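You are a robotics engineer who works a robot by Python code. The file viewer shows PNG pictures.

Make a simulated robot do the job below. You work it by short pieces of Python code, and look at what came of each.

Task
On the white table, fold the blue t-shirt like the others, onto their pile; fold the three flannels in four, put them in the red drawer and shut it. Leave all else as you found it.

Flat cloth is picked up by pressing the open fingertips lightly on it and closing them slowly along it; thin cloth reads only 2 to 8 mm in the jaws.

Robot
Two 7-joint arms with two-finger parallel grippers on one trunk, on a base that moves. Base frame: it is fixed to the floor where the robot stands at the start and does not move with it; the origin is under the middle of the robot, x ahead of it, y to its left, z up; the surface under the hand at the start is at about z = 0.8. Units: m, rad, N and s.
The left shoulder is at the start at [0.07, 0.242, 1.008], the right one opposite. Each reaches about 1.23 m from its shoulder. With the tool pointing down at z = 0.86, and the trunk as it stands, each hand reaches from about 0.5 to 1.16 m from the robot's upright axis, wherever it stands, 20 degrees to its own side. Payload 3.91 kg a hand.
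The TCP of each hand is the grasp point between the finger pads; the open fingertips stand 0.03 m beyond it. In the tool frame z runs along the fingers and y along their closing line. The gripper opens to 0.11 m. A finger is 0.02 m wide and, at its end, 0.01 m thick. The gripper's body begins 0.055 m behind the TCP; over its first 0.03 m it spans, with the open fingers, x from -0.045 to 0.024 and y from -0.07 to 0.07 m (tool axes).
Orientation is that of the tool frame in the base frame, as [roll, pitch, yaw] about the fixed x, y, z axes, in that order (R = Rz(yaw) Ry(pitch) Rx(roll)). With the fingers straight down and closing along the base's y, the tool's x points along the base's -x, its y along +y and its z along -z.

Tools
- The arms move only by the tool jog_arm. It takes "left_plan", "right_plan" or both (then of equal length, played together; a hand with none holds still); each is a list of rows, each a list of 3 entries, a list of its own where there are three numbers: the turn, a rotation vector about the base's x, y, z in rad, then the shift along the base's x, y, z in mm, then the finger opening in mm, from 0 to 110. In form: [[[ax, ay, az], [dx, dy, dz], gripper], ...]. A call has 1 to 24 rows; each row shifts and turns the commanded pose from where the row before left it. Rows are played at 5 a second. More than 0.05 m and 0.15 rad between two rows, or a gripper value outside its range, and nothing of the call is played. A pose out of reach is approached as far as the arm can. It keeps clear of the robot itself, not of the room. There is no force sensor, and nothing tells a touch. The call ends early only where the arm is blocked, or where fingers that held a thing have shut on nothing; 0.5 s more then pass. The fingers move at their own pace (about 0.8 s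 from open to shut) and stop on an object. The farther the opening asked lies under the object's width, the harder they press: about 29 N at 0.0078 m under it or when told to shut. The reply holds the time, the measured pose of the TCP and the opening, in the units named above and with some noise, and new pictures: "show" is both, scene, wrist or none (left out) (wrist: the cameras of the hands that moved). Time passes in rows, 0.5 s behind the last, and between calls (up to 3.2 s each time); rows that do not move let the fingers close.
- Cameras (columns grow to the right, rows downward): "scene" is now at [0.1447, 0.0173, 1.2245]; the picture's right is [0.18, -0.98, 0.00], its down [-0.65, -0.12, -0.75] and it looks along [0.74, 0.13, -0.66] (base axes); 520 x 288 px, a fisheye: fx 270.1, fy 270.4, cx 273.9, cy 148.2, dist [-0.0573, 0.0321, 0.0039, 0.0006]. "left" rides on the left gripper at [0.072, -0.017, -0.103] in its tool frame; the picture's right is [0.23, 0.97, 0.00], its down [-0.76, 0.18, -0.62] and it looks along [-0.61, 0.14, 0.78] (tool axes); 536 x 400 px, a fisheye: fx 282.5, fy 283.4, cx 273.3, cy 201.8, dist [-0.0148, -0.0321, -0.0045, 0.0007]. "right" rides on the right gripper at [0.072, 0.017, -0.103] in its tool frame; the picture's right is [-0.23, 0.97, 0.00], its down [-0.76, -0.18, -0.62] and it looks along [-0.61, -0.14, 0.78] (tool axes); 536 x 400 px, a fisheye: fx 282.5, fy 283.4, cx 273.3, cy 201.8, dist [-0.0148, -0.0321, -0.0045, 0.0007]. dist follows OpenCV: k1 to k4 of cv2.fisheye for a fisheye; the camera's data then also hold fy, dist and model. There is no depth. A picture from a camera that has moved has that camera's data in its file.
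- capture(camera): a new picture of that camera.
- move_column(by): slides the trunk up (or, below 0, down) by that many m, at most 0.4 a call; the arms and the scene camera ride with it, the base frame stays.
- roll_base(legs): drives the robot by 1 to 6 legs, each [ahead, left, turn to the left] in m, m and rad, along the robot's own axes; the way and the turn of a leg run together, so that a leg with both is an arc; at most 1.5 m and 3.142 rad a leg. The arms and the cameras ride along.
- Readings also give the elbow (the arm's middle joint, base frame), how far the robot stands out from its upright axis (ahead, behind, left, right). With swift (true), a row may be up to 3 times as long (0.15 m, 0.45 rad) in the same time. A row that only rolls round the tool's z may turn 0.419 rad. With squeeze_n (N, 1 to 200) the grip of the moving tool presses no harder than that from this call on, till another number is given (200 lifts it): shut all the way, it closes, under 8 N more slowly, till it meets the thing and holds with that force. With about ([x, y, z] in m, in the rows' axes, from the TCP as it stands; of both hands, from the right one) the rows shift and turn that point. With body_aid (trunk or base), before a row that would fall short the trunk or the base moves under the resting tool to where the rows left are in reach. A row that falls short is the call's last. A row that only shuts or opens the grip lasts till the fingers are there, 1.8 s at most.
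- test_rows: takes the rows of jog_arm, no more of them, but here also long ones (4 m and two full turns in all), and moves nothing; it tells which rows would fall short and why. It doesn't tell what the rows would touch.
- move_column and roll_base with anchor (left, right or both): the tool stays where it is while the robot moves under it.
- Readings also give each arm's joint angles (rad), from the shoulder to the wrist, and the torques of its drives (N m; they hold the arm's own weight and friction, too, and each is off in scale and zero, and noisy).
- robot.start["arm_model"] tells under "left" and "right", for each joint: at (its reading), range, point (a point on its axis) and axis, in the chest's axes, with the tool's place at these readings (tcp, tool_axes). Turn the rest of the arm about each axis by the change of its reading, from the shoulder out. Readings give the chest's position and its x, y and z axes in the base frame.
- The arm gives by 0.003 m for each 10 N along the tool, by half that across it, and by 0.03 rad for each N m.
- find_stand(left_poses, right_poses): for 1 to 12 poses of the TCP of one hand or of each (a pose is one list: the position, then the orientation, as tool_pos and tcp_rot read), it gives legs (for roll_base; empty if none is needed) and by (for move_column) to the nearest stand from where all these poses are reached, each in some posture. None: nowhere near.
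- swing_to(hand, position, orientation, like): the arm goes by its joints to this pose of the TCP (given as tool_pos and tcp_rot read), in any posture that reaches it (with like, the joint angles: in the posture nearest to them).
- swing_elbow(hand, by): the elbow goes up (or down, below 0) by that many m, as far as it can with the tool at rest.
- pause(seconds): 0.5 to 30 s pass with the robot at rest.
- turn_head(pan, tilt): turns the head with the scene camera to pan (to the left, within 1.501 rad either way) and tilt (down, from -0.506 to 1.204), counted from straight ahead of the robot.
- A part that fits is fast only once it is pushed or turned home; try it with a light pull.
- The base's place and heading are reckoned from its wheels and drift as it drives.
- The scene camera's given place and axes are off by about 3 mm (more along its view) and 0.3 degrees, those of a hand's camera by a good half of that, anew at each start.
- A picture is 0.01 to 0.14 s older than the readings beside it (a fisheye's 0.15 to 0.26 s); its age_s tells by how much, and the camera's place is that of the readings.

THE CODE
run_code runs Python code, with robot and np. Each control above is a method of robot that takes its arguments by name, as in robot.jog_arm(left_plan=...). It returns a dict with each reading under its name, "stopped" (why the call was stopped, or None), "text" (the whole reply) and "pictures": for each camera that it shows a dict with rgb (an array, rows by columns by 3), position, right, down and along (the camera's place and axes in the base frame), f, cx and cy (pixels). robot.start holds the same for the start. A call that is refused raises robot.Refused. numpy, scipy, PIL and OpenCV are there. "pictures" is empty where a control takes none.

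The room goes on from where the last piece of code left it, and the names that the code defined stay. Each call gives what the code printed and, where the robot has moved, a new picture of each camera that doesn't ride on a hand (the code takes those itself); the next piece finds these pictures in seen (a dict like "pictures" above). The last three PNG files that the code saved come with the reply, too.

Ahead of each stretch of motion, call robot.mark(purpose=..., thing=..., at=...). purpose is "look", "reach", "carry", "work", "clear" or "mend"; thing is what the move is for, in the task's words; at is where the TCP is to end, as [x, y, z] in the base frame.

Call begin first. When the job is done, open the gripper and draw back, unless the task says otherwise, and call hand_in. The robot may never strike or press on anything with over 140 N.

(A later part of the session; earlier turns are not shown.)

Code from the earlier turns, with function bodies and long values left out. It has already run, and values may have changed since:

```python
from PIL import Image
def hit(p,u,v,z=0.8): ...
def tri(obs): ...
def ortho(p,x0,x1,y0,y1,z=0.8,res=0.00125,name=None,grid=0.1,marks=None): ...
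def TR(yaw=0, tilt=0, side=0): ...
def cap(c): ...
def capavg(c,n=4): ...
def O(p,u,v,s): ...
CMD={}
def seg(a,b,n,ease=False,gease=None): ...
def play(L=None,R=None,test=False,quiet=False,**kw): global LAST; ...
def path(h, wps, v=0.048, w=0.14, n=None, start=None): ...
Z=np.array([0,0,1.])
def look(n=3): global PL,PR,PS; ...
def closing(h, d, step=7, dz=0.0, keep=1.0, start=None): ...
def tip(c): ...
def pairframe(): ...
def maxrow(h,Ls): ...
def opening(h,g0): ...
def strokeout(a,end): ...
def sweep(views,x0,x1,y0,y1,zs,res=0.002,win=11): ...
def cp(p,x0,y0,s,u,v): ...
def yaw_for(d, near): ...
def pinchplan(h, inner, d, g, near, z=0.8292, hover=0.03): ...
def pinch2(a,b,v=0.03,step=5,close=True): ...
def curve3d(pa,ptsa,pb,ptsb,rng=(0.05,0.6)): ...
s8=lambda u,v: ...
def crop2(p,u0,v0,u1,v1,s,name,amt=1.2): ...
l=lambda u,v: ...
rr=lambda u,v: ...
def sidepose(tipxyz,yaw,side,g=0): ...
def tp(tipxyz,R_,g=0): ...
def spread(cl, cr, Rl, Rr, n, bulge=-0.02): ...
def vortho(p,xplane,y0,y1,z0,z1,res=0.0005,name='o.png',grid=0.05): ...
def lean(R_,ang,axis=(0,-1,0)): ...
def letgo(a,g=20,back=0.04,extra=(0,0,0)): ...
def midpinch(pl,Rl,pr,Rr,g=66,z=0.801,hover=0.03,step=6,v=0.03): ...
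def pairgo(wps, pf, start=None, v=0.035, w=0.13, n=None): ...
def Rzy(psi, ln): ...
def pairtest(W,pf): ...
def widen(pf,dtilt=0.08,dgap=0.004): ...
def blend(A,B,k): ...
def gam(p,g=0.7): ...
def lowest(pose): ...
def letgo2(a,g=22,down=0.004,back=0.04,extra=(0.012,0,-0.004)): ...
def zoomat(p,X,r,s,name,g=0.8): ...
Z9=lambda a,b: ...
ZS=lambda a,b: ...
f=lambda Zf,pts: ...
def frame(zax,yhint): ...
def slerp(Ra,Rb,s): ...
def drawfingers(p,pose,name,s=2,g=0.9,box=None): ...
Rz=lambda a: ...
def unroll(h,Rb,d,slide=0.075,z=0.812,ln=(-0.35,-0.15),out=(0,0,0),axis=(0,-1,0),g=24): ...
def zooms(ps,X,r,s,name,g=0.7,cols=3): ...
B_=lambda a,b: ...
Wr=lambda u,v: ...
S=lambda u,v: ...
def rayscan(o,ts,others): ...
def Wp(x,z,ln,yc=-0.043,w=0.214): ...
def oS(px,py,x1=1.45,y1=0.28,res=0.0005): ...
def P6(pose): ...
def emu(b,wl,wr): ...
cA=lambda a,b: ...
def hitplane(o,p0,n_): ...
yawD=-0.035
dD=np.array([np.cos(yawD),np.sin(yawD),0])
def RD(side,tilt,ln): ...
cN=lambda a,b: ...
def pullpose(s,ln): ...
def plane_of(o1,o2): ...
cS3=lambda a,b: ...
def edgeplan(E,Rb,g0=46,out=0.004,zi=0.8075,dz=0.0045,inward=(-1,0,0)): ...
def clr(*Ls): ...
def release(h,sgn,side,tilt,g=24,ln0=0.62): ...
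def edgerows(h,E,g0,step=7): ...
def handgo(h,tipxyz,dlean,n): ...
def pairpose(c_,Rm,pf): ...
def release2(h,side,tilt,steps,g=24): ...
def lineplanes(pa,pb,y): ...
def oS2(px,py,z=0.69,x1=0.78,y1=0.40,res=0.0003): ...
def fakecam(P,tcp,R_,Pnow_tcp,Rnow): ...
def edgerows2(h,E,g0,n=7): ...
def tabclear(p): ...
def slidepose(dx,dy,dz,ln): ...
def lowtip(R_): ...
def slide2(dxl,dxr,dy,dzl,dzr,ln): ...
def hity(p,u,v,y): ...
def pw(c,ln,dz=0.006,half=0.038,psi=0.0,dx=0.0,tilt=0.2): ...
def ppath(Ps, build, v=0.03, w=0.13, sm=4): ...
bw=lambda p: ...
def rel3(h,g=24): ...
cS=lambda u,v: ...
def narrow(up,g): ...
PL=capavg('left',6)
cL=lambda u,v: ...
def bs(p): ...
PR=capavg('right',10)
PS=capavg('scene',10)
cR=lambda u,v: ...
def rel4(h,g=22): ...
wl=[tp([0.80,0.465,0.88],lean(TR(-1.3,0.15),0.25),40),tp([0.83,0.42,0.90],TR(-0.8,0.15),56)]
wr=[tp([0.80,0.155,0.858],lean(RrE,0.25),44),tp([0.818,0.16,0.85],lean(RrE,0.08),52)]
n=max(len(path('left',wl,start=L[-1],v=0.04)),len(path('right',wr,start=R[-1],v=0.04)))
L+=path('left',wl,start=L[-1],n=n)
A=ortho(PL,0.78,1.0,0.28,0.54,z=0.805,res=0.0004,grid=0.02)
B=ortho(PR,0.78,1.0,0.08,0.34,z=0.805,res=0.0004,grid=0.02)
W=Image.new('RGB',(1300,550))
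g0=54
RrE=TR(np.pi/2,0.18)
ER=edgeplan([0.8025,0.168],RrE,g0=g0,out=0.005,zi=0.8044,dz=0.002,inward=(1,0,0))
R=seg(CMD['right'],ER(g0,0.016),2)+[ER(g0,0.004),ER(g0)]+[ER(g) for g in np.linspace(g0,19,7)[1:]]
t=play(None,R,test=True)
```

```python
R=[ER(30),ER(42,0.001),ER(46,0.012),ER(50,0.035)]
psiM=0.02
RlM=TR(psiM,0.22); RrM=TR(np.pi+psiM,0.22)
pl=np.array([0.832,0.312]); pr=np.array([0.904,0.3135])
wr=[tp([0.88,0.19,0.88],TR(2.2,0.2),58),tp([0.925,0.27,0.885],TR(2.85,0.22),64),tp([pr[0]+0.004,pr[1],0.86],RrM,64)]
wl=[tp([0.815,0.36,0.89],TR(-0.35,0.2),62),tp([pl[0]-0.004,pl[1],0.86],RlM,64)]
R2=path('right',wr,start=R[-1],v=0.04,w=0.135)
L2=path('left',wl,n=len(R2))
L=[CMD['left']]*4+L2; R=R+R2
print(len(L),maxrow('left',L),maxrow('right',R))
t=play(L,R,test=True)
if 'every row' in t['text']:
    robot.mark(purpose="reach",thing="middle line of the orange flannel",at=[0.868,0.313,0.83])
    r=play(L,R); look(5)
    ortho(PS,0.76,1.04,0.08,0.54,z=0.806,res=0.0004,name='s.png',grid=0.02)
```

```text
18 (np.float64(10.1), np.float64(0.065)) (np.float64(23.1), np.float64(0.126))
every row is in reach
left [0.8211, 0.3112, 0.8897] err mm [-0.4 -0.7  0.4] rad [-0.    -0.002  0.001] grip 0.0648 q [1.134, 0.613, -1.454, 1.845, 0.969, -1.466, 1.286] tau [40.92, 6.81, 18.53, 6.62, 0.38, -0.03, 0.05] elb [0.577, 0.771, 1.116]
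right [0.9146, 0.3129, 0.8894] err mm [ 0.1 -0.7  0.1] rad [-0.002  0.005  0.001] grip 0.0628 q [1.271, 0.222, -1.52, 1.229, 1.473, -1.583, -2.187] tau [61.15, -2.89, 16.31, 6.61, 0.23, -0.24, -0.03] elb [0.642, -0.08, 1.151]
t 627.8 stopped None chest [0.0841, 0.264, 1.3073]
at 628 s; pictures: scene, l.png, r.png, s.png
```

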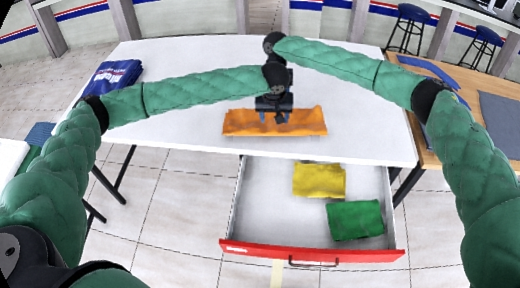

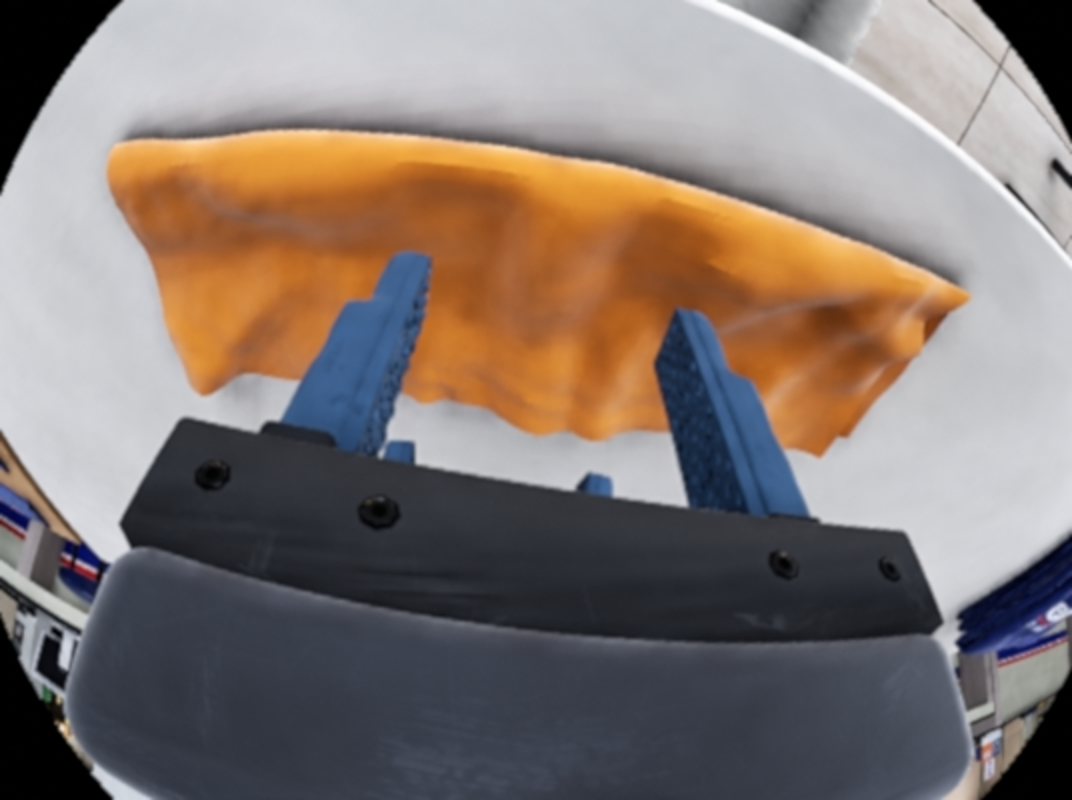

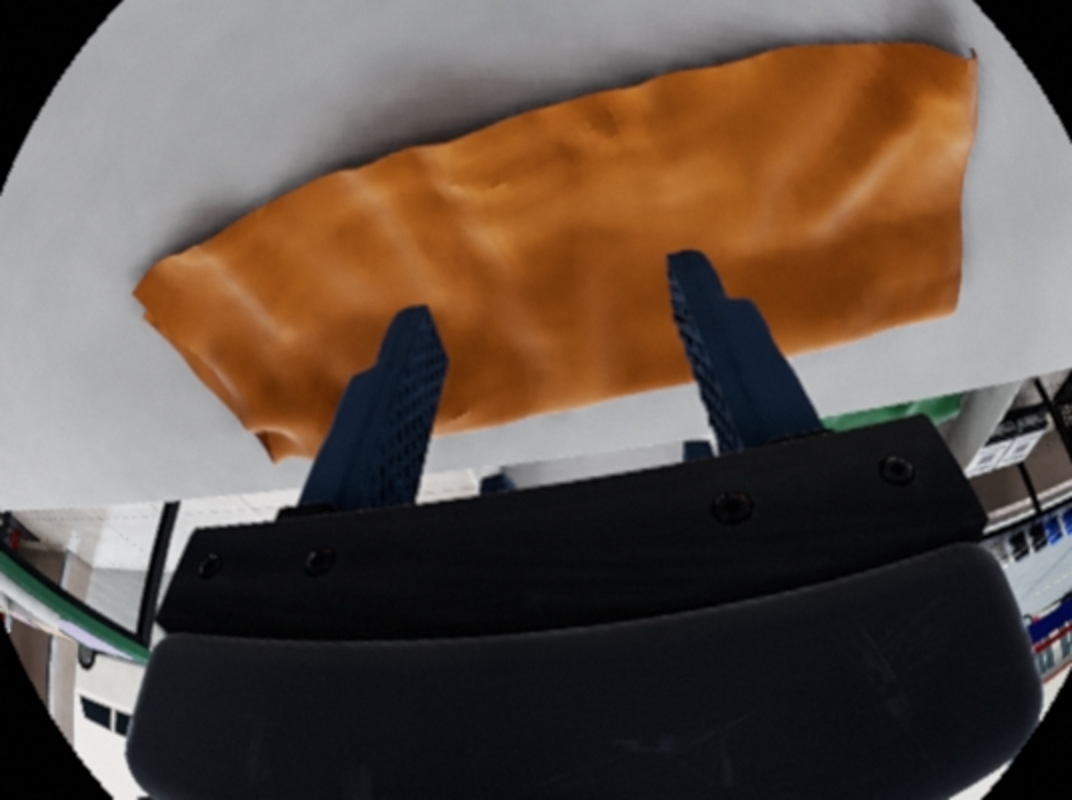

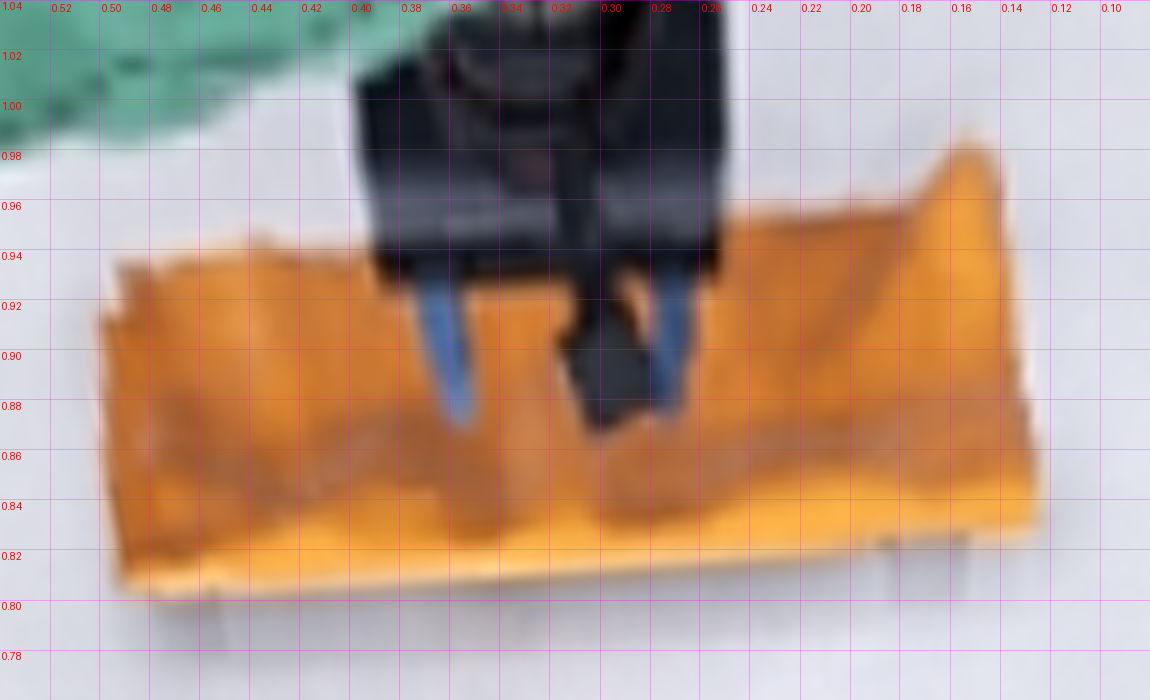

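```python
c={}
c['NL']=tri([O(PL,969,295,2),O(PR,274,461,2)]); c['FL']=tri([O(PL,821,457,2),O(PR,133,292,2)]); c['FL2']=tri([O(PL,848,436,2),O(PR,144,317,2)])
c['NR']=tri([O(PL,110,155,2),O(PR,956,310,2)]); c['FR']=tri([O(PL,205,394,2),O(PR,965,60,2)])
for k,v in c.items(): print(k,v[0].round(4),v[1])
print('B2 tip',hit(*O(PR,974,50,2),z=0.803))
A=ortho(PL,0.78,1.0,0.09,0.53,z=0.806,res=0.0004,grid=0.02); B=ortho(gam(PR,0.8),0.78,1.0,0.09,0.53,z=0.806,res=0.0004,grid=0.02)
W=Image.new('RGB',(1100,1100)); W.paste(A,(0,0)); W.paste(B,(0,550)); W.save('o.png')
```

```text
NL [0.7985 0.4897 0.8094] [array([-0.5, -0.5]), array([-0.3,  0.4])]
FL [0.9285 0.491  0.8068] [array([-0.5, -0.5]), array([-0.6,  0.6])]
FL2 [0.9116 0.5002 0.8025] [array([-0.4, -0.4]), array([-0.4,  0.4])]
NR [0.828  0.1217 0.809 ] [array([-2.6,  1.3]), array([-2.2, -1.1])]
FR [0.963  0.1561 0.8187] [array([-1. ,  0.5]), array([-1.5, -0.6])]
B2 tip [0.96385256 0.13437974 0.803     ]
at 628 s; pictures: o.png
```

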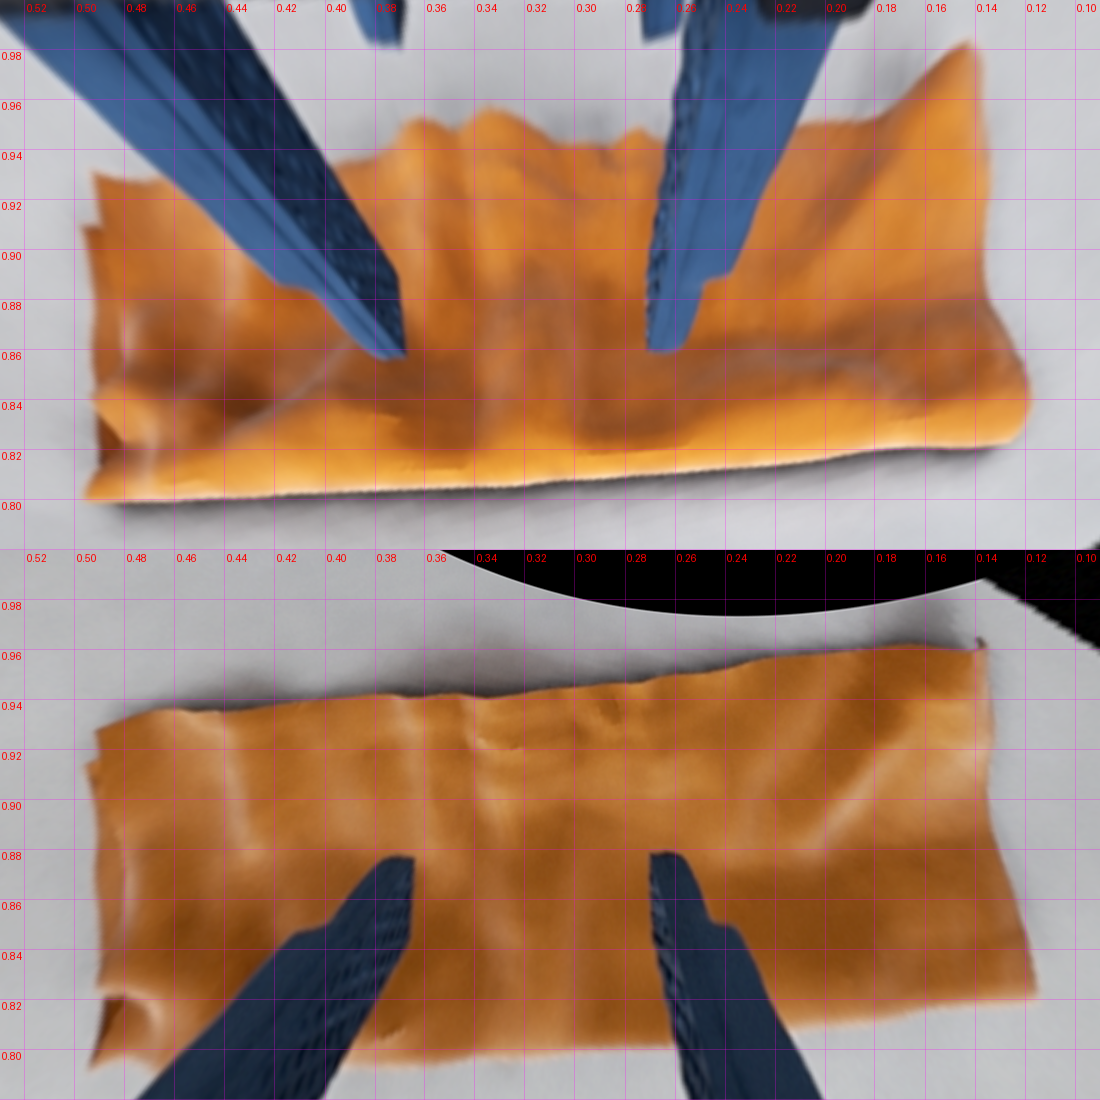

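```python
psiM=0.075
RlM=TR(psiM,0.22); RrM=TR(np.pi+psiM,0.22)
pl=np.array([0.835,0.3095]); pr=np.array([0.908,0.315]); zM=0.8012
L=seg(CMD['left'],tp([pl[0]-0.001,pl[1],0.82],RlM,64),2)+[tp([*pl,0.806],RlM,64),tp([*pl,zM],RlM,64)]
R=seg(CMD['right'],tp([pr[0]+0.001,pr[1],0.82],RrM,64),2)+[tp([*pr,0.806],RrM,64),tp([*pr,zM],RrM,64)]
Lc=closing('left',[0,0,0],step=6,keep=0,start=L[-1]); Rc=closing('right',[0,0,0],step=6,keep=0,start=R[-1])
for i in range(len(Lc)):
    Lc[i][0]=Lc[i][0]+Z*0.00012*(i%2); Rc[i][0]=Rc[i][0]+Z*0.00012*(i%2)
L=L+[L[-1]]+Lc;R=R+[R[-1]]+Rc
print(len(L),maxrow('left',L),maxrow('right',R),[x[2] for x in L])
t=play(L,R,test=True)
if 'every row' in t['text']:
    robot.mark(purpose='reach',thing='middle line of the orange flannel',at=list(map(float,R[-1][0])))
    play(L,R); look(4)
    zoomat(PS,[0.87,0.31,0.81],62,9,'s.png',g=1.2)
```

```text
16 (np.float64(20.3), np.float64(0.028)) (np.float64(20.0), np.float64(0.028)) [64.0, 64.0, 64, 64, 64, np.float64(58.0), np.float64(52.0), np.float64(46.0), np.float64(40.0), np.float64(34.0), np.float64(28.0), np.float64(22.0), np.float64(16.0), 0, 0, 0]
every row is in reach
left [0.8284, 0.308, 0.8332] err mm [-0.1 -1.   2.7] rad [-0.003 -0.003 -0.004] grip 0.0076 q [1.086, 0.585, -1.482, 1.77, 0.913, -1.408, 1.319] tau [37.17, 7.56, 14.4, 5.85, 0.61, -0.35, -0.02] elb [0.573, 0.758, 1.09]
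right [0.9149, 0.3155, 0.8335] err mm [0.4 0.  3. ] rad [-0.002 -0.     0.   ] grip 0.0036 q [1.229, 0.19, -1.555, 1.161, 1.442, -1.529, -2.272] tau [56.15, -1.63, 11.81, 4.63, -0.14, -0.26, -0.28] elb [0.637, -0.064, 1.127]
t 636.9 stopped None chest [0.0826, 0.264, 1.3061]
s.png 212 60 9
at 637 s; pictures: scene, l.png, r.png, s.png
```

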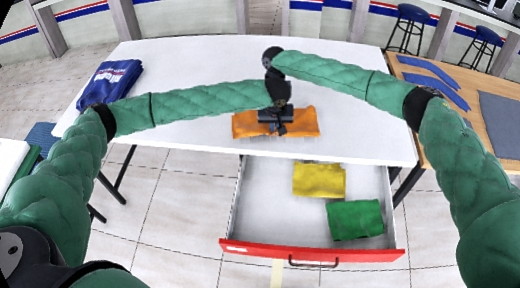

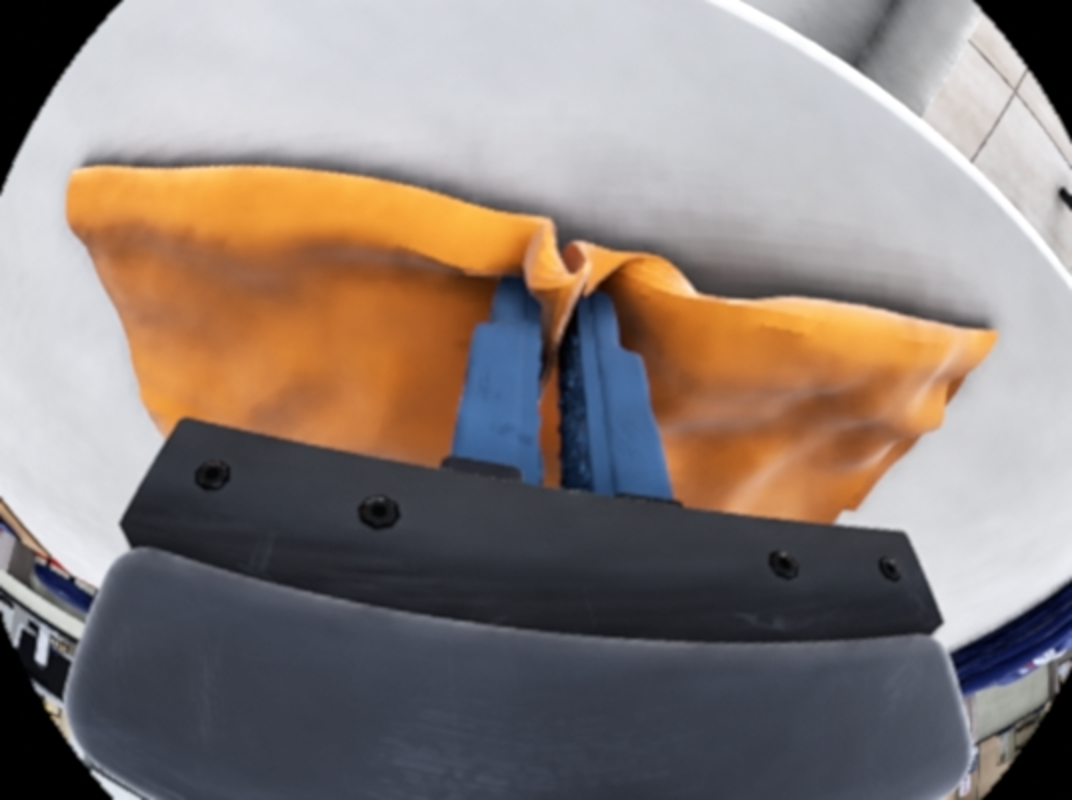

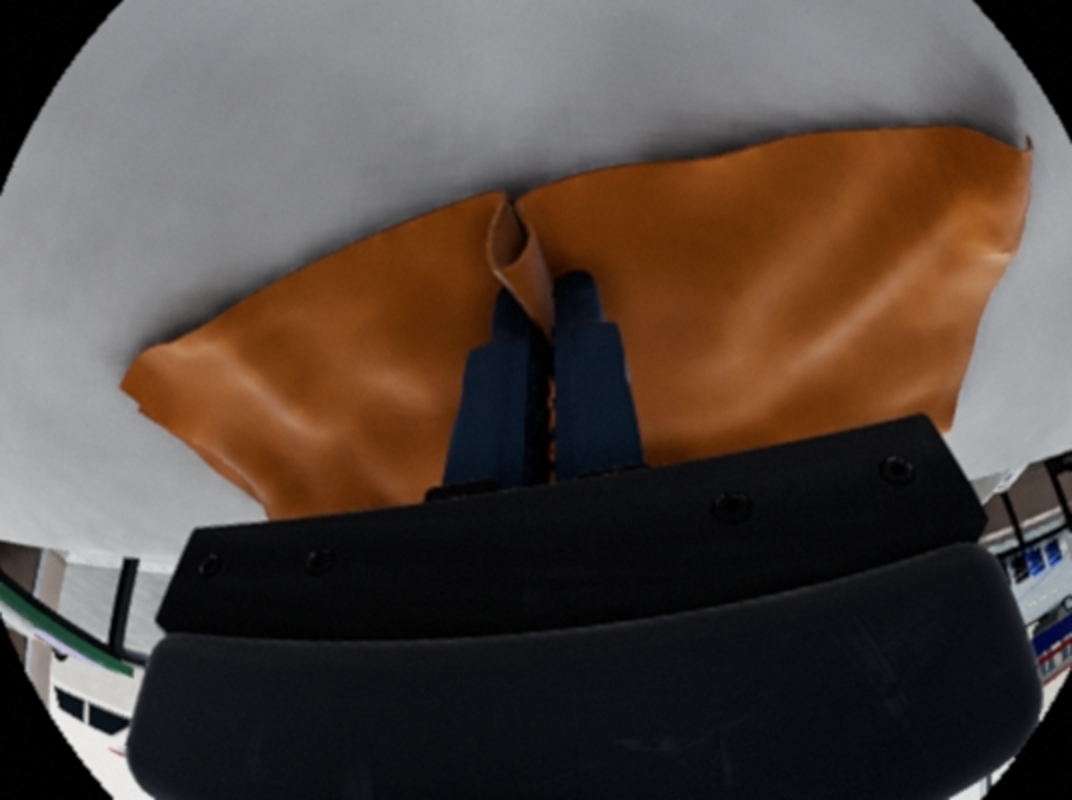

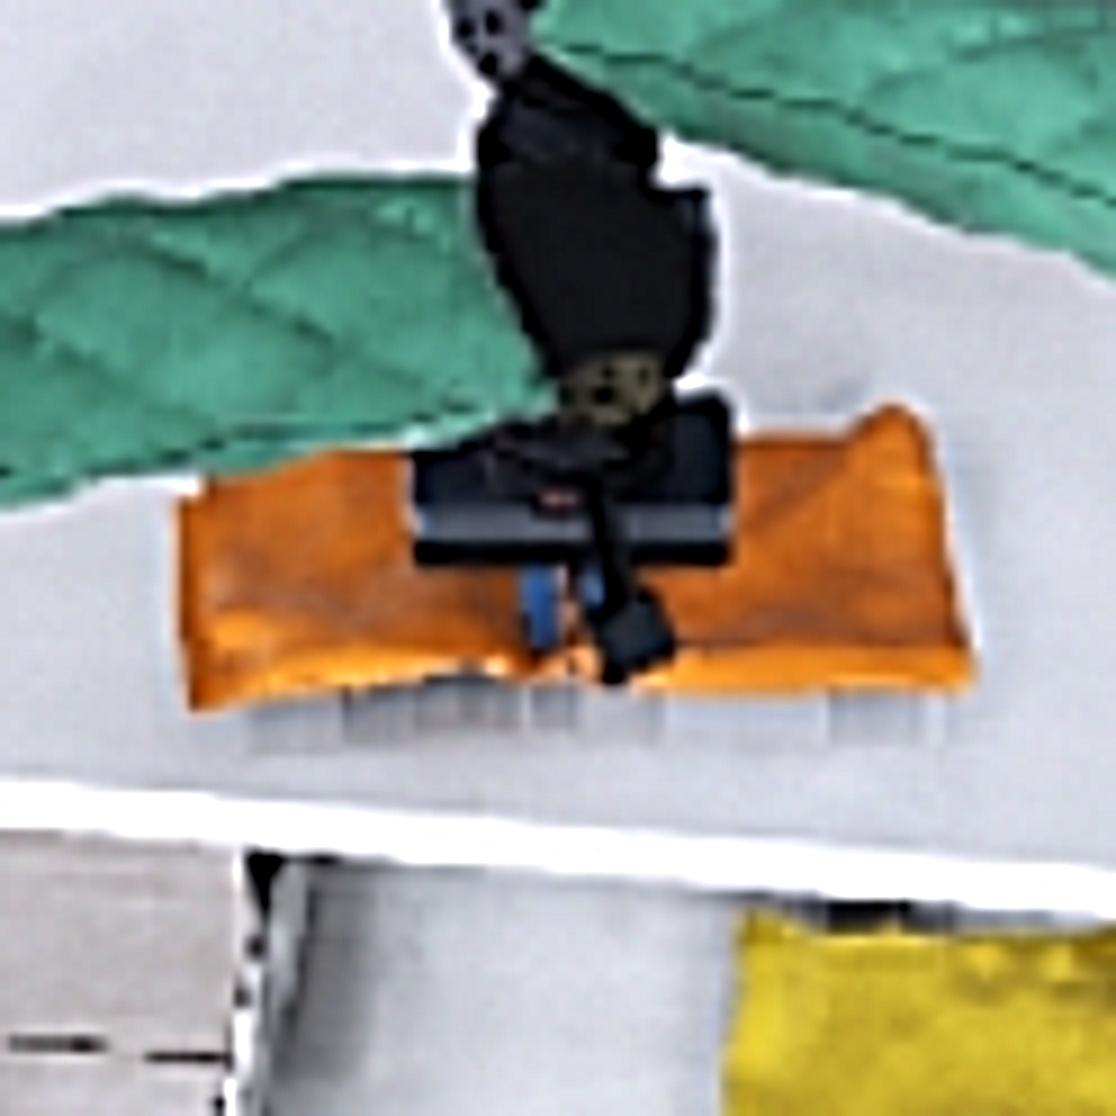

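```python
PF=pairframe(); cen=PF[0]; print(cen)
turn=-np.pi/2-psiM+yawD
PF2=widen(PF,dtilt=0.0,dgap=0.003)
def bo(p):
    return pairpose(p[:3],Rzy(p[3],p[4]),PF2)
yL=0.318
Ps=[[*cen,0,0],[*(cen+[0,0,0.06]),-0.02,0],[cen[0]-0.01,0.314,0.945,-0.25,0],[0.80,0.316,0.985,turn*0.55,0.08],[0.65,yL,0.975,turn*0.93,0.3],[0.515,yL,0.895,turn,0.5]]
L,R=ppath(Ps,bo,v=0.04,w=0.135)
print(len(L),maxrow('left',L),maxrow('right',R),clr(L,R))
t=play(L,R,test=True)
if 'every row' in t['text']:
    robot.mark(purpose='carry',thing='orange flannel, folded in four, into the red drawer',at=[0.63,0.318,0.735])
    play(L,R); cap('scene'); cap('scene'); look(4)
    zoomat(PS,[0.51,0.318,0.82],65,8,'s.png',g=1.1)
```

```text
[0.8715  0.31225 0.8012 ]
20 (np.float64(33.7), np.float64(0.131)) (np.float64(34.1), np.float64(0.131)) [0.027 0.135 0.126 0.147]
every row is in reach
left [0.5295, 0.3612, 0.9214] err mm [-0.9 -1.4  1.5] rad [-0.008 -0.006 -0.002] grip 0.0036 q [1.059, 0.881, -1.489, 2.239, 1.649, -1.396, -0.229] tau [30.77, 14.38, 14.51, 6.83, 1.01, -1.15, 0.05] elb [0.485, 0.886, 1.128]
right [0.5273, 0.2735, 0.9213] err mm [-0.4  0.1 -0.1] rad [ 0.007  0.002 -0.003] grip 0.0036 q [1.068, 0.593, -1.499, 2.147, 1.602, -1.417, -0.01] tau [43.42, 5.68, 14.38, 9.04, 0.53, -1.18, -0.11] elb [0.536, -0.266, 1.084]
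t 641.4 stopped None chest [0.0803, 0.2636, 1.3068]
s.png 198 149 8
at 643 s; pictures: scene, l.png, r.png, s.png
```

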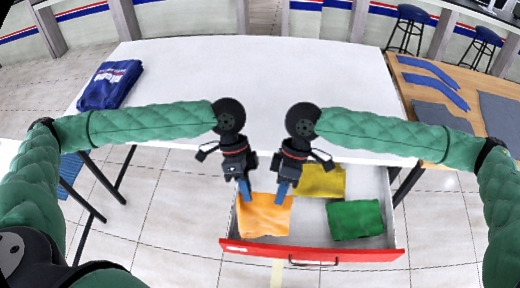

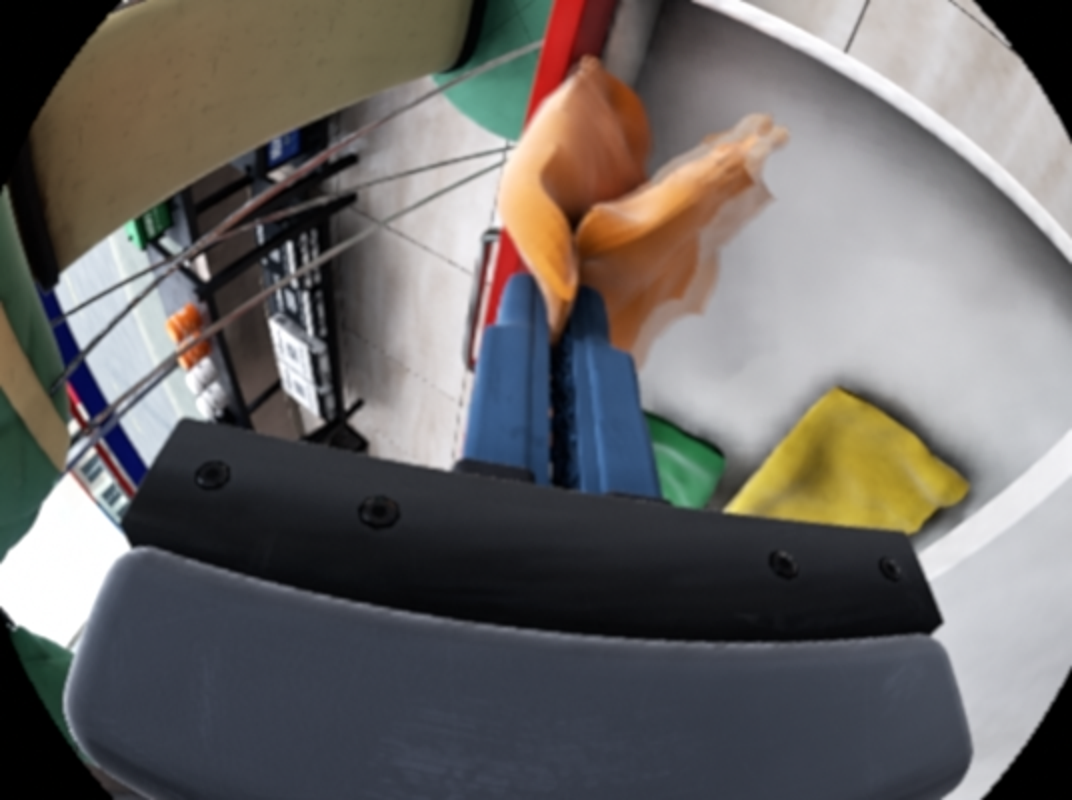

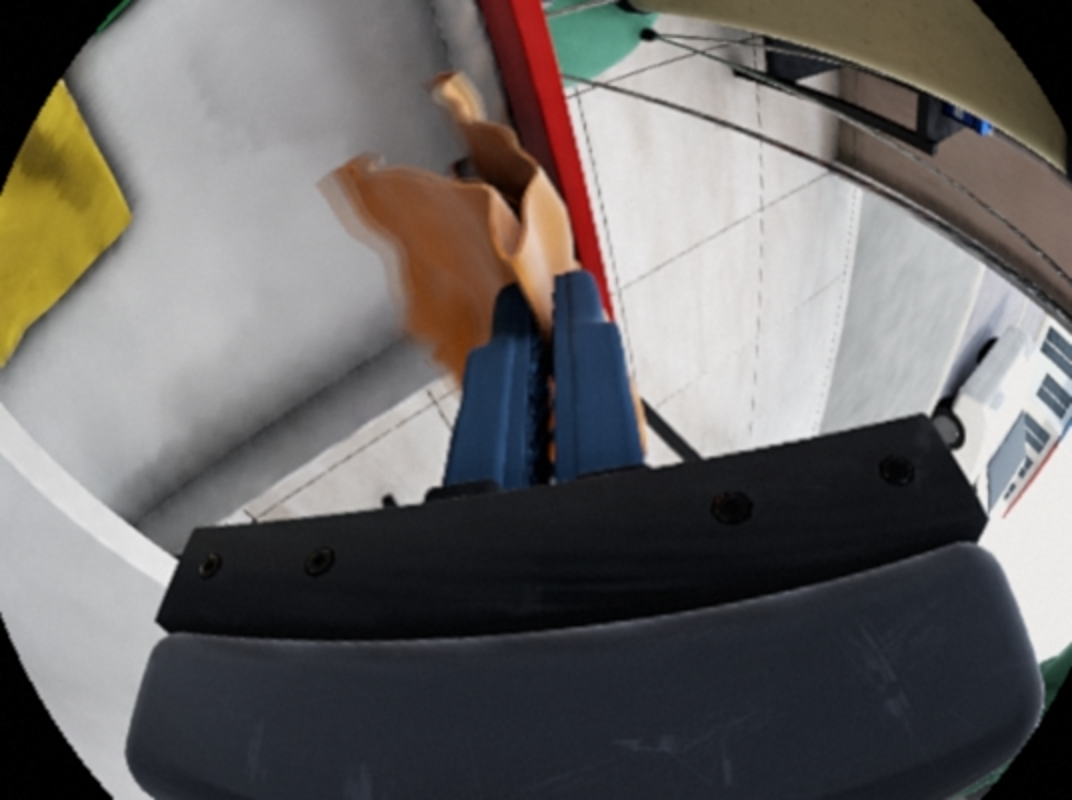

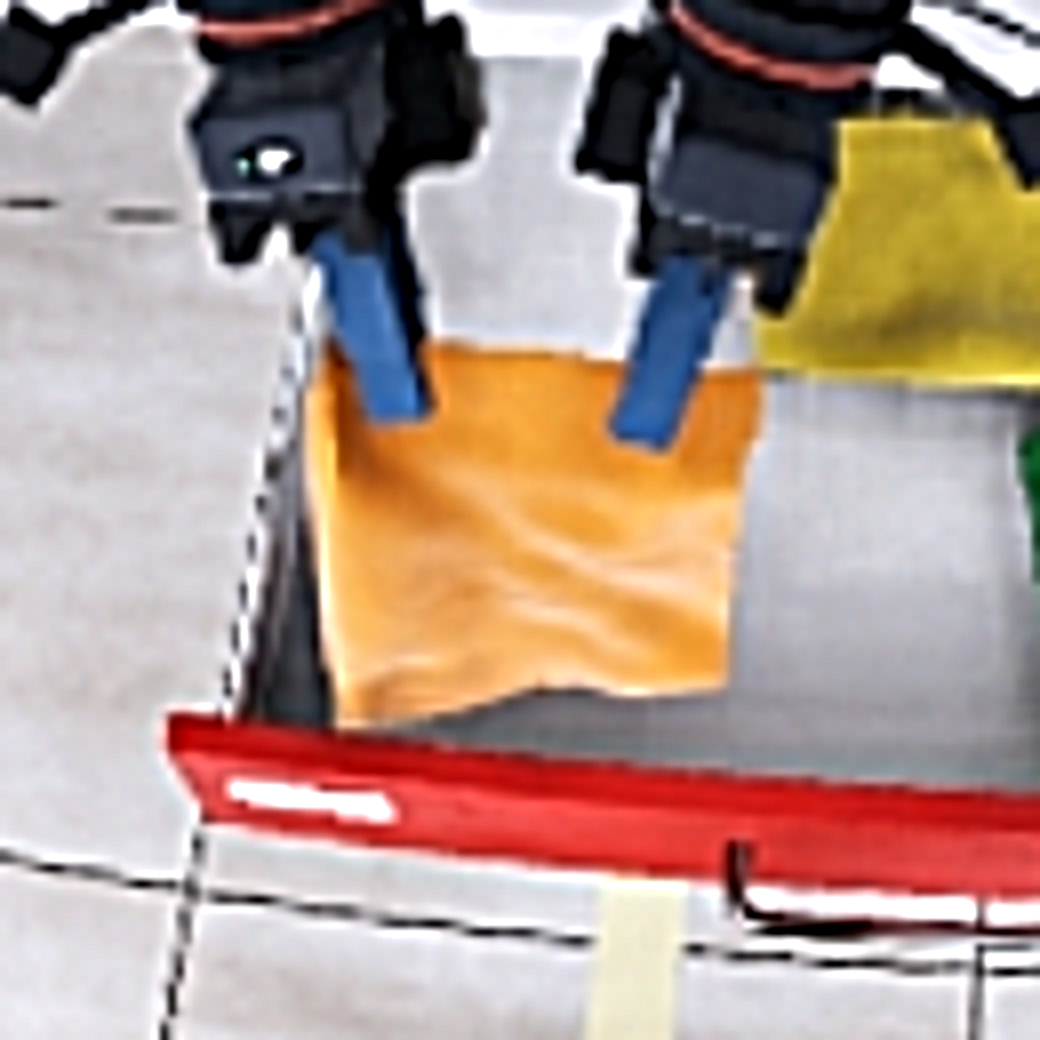

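```python
PL=capavg('left',4);PR=capavg('right',4);PS=capavg('scene',6)
crop2(gam(PL,1.0),235,15,415,195,6,'l.png');crop2(gam(PR,0.9),145,20,335,200,6,'r.png'); fS=zoomat(PS,[0.51,0.318,0.82],45,11,'s.png',g=1.1)
```

```text
s.png 218 169 11
at 643 s; pictures: l.png, r.png, s.png
```

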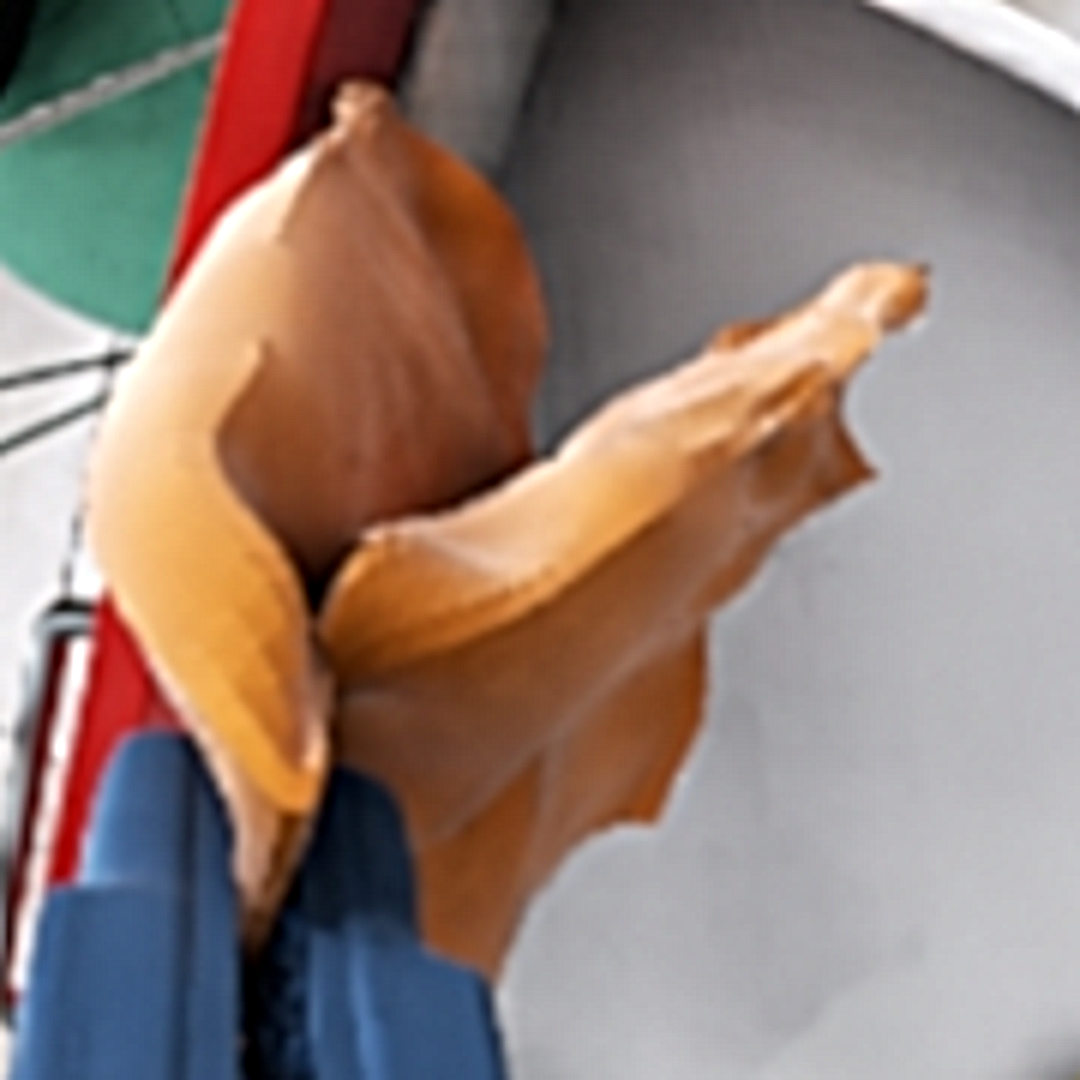

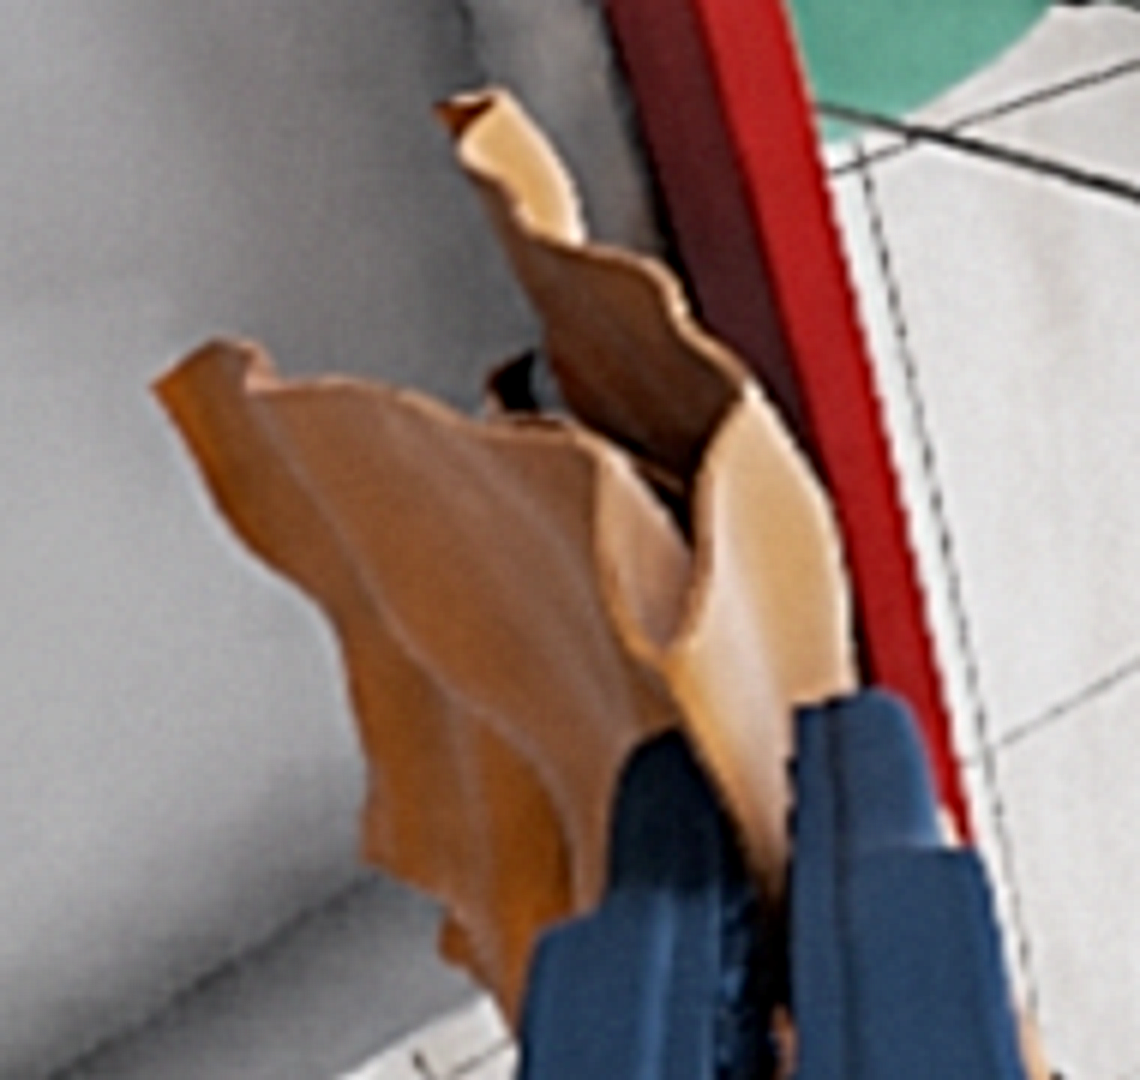

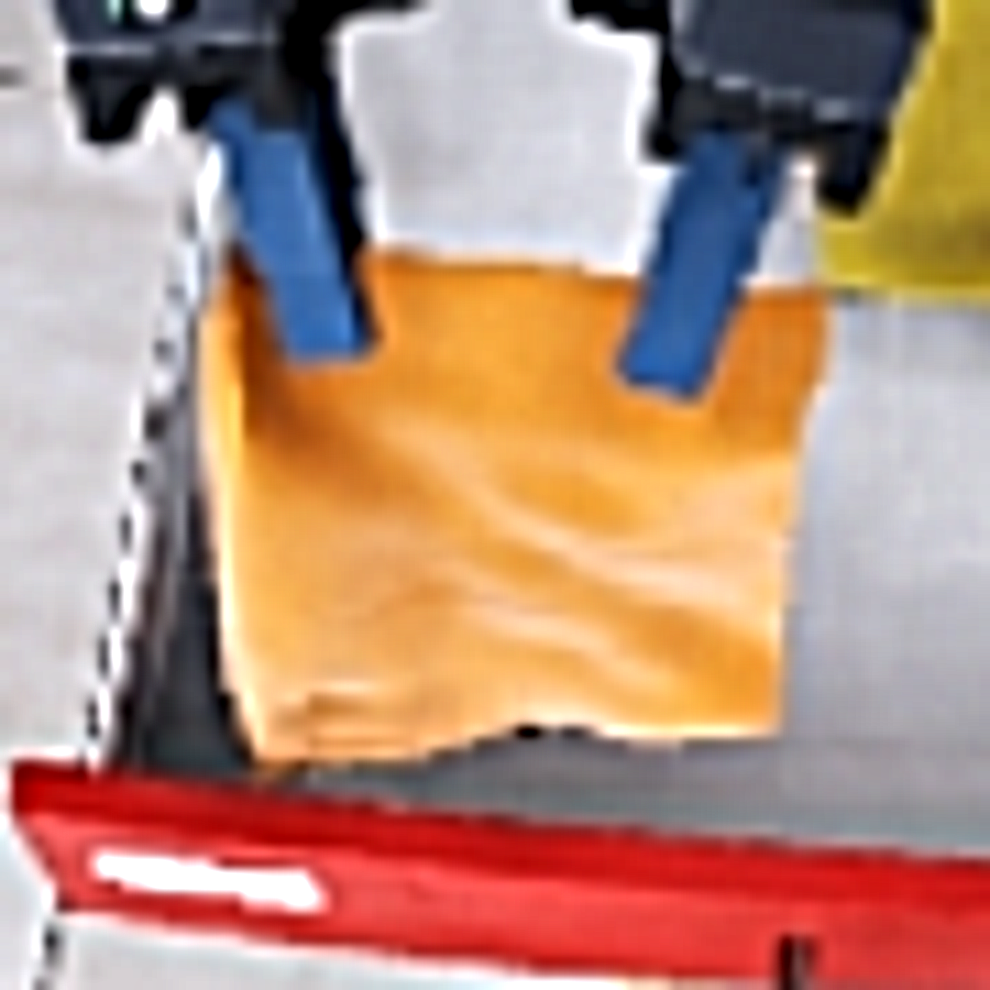

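```python
cL=lambda u,v:cp(PL,235,15,6,u,v); cR=lambda u,v:cp(PR,145,20,6,u,v)
print('B closed',tri([cL(360,88),fS(262,765)]))
print('B open',tri([cR(490,95),fS(780,735)]))
print('T open',tri([cR(153,387),cL(657,822)]))
print('T closed?',tri([cL(925,268),cR(445,955)]))
print('T mid?',tri([cL(875,472),cR(365,855)]))
print([hit(*cL(925,268),z=z_).round(3) for z_ in (0.745,0.755,0.765)],[hit(*cR(153,387),z=z_).round(3) for z_ in (0.745,0.755,0.765)])
```

```text
B closed (array([0.45184434, 0.38151386, 0.76268286]), [array([0.7, 2.7]), array([-0.9,  0.4])])
B open (array([0.47229734, 0.24450478, 0.76456932]), [array([ 0. , -0.9]), array([-0.3, -0.1])])
T open (array([0.53422315, 0.26879308, 0.74307573]), [array([-0.1,  0.1]), array([-0.1, -0.1])])
T closed? (array([0.53879677, 0.39123533, 0.75664917]), [array([0.3, 0.1]), array([ 0.2, -0.1])])
T mid? (array([0.54319691, 0.35868309, 0.75970972]), [array([-0.7, -0.4]), array([-0.6,  0.4])])
[array([0.538, 0.388, 0.745]), array([0.538, 0.391, 0.755]), array([0.539, 0.393, 0.765])] [array([0.534, 0.268, 0.745]), array([0.535, 0.265, 0.755]), array([0.536, 0.261, 0.765])]
at 643 s; pictures: none, as the robot has not moved
```

```python
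ln0=np.arcsin(-(CMD['left'][1][:,2]@dD)/np.cos(0.22)); print(ln0)
def yy(x): return yL-0.035*(x-0.515)
Ps=[[0.515,yL,0.895,turn,0.5],[0.528,yy(0.528),0.875,turn,0.5],[0.52,yy(0.52),0.85,turn,0.55],[0.468,yy(0.468),0.843,turn,0.62],[0.475,yy(0.475),0.829,turn,0.62],[0.525,yy(0.525),0.808,turn,0.62],[0.575,yy(0.575),0.768,turn,0.5],[0.612,yy(0.612),0.735,turn,0.33],[0.638,yy(0.638),0.712,turn,0.14]]
L,R=ppath(Ps,bo,v=0.024,w=0.1,sm=3)
print(len(L),maxrow('left',L),clr(L,R))
print([(tip(l).round(3).tolist(),tabclear(l).round(3).tolist()) for l in L[-7:]])
t=play(L,R,test=True)
```

```text
0.4985750950937344
16 (np.float64(22.4), np.float64(0.077)) [0.027 0.06  0.045 0.028]
[([0.554, 0.355, 0.785], [0.088, 0.1, 0.066, 0.097]), ([0.573, 0.354, 0.77], [0.07, 0.117, 0.058, 0.083]), ([0.59, 0.354, 0.755], [0.056, 0.134, 0.053, 0.069]), ([0.606, 0.353, 0.741], [0.043, 0.137, 0.05, 0.055]), ([0.619, 0.352, 0.729], [0.035, 0.137, 0.047, 0.044]), ([0.63, 0.352, 0.72], [0.031, 0.136, 0.046, 0.036]), ([0.639, 0.352, 0.712], [0.027, 0.137, 0.045, 0.028])]
every row is in reach
at 643 s; pictures: scene
```

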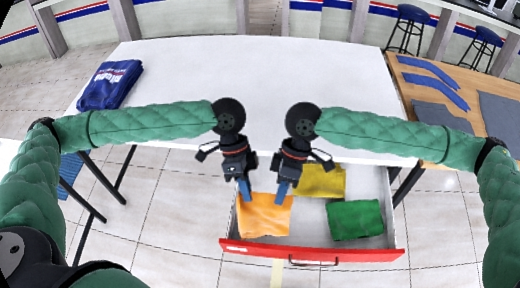

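```python
L,R=ppath(Ps[:4],bo,v=0.022,w=0.1,sm=3)
print(len(L),clr(L,R))
t=play(L,R,test=True)
if 'every row' in t['text']:
    play(L,R); cap('scene'); look(3)
    fS=zoomat(PS,[0.47,0.318,0.78],50,10,'s.png',g=1.1)
```

```text
6 [0.153 0.066 0.11  0.154]
every row is in reach
left [0.4855, 0.3628, 0.8674] err mm [-0.8 -1.5  1.5] rad [-0.007 -0.005 -0.001] grip 0.0036 q [0.974, 0.876, -1.543, 2.215, 1.656, -1.36, -0.253] tau [29.16, 14.95, 14.04, 9.29, 1.08, -1.07, -0.03] elb [0.469, 0.885, 1.098]
right [0.4836, 0.2751, 0.8682] err mm [-0.1  0.1  0.5] rad [ 0.005 -0.005 -0.008] grip 0.0036 q [0.974, 0.592, -1.539, 2.126, 1.602, -1.386, -0.024] tau [41.39, 7.43, 13.33, 11.26, 0.8, -1.21, -0.14] elb [0.513, -0.264, 1.045]
t 644.6 stopped None chest [0.0799, 0.2638, 1.307]
s.png 212 182 10
at 645 s; pictures: scene, l.png, r.png, s.png
```

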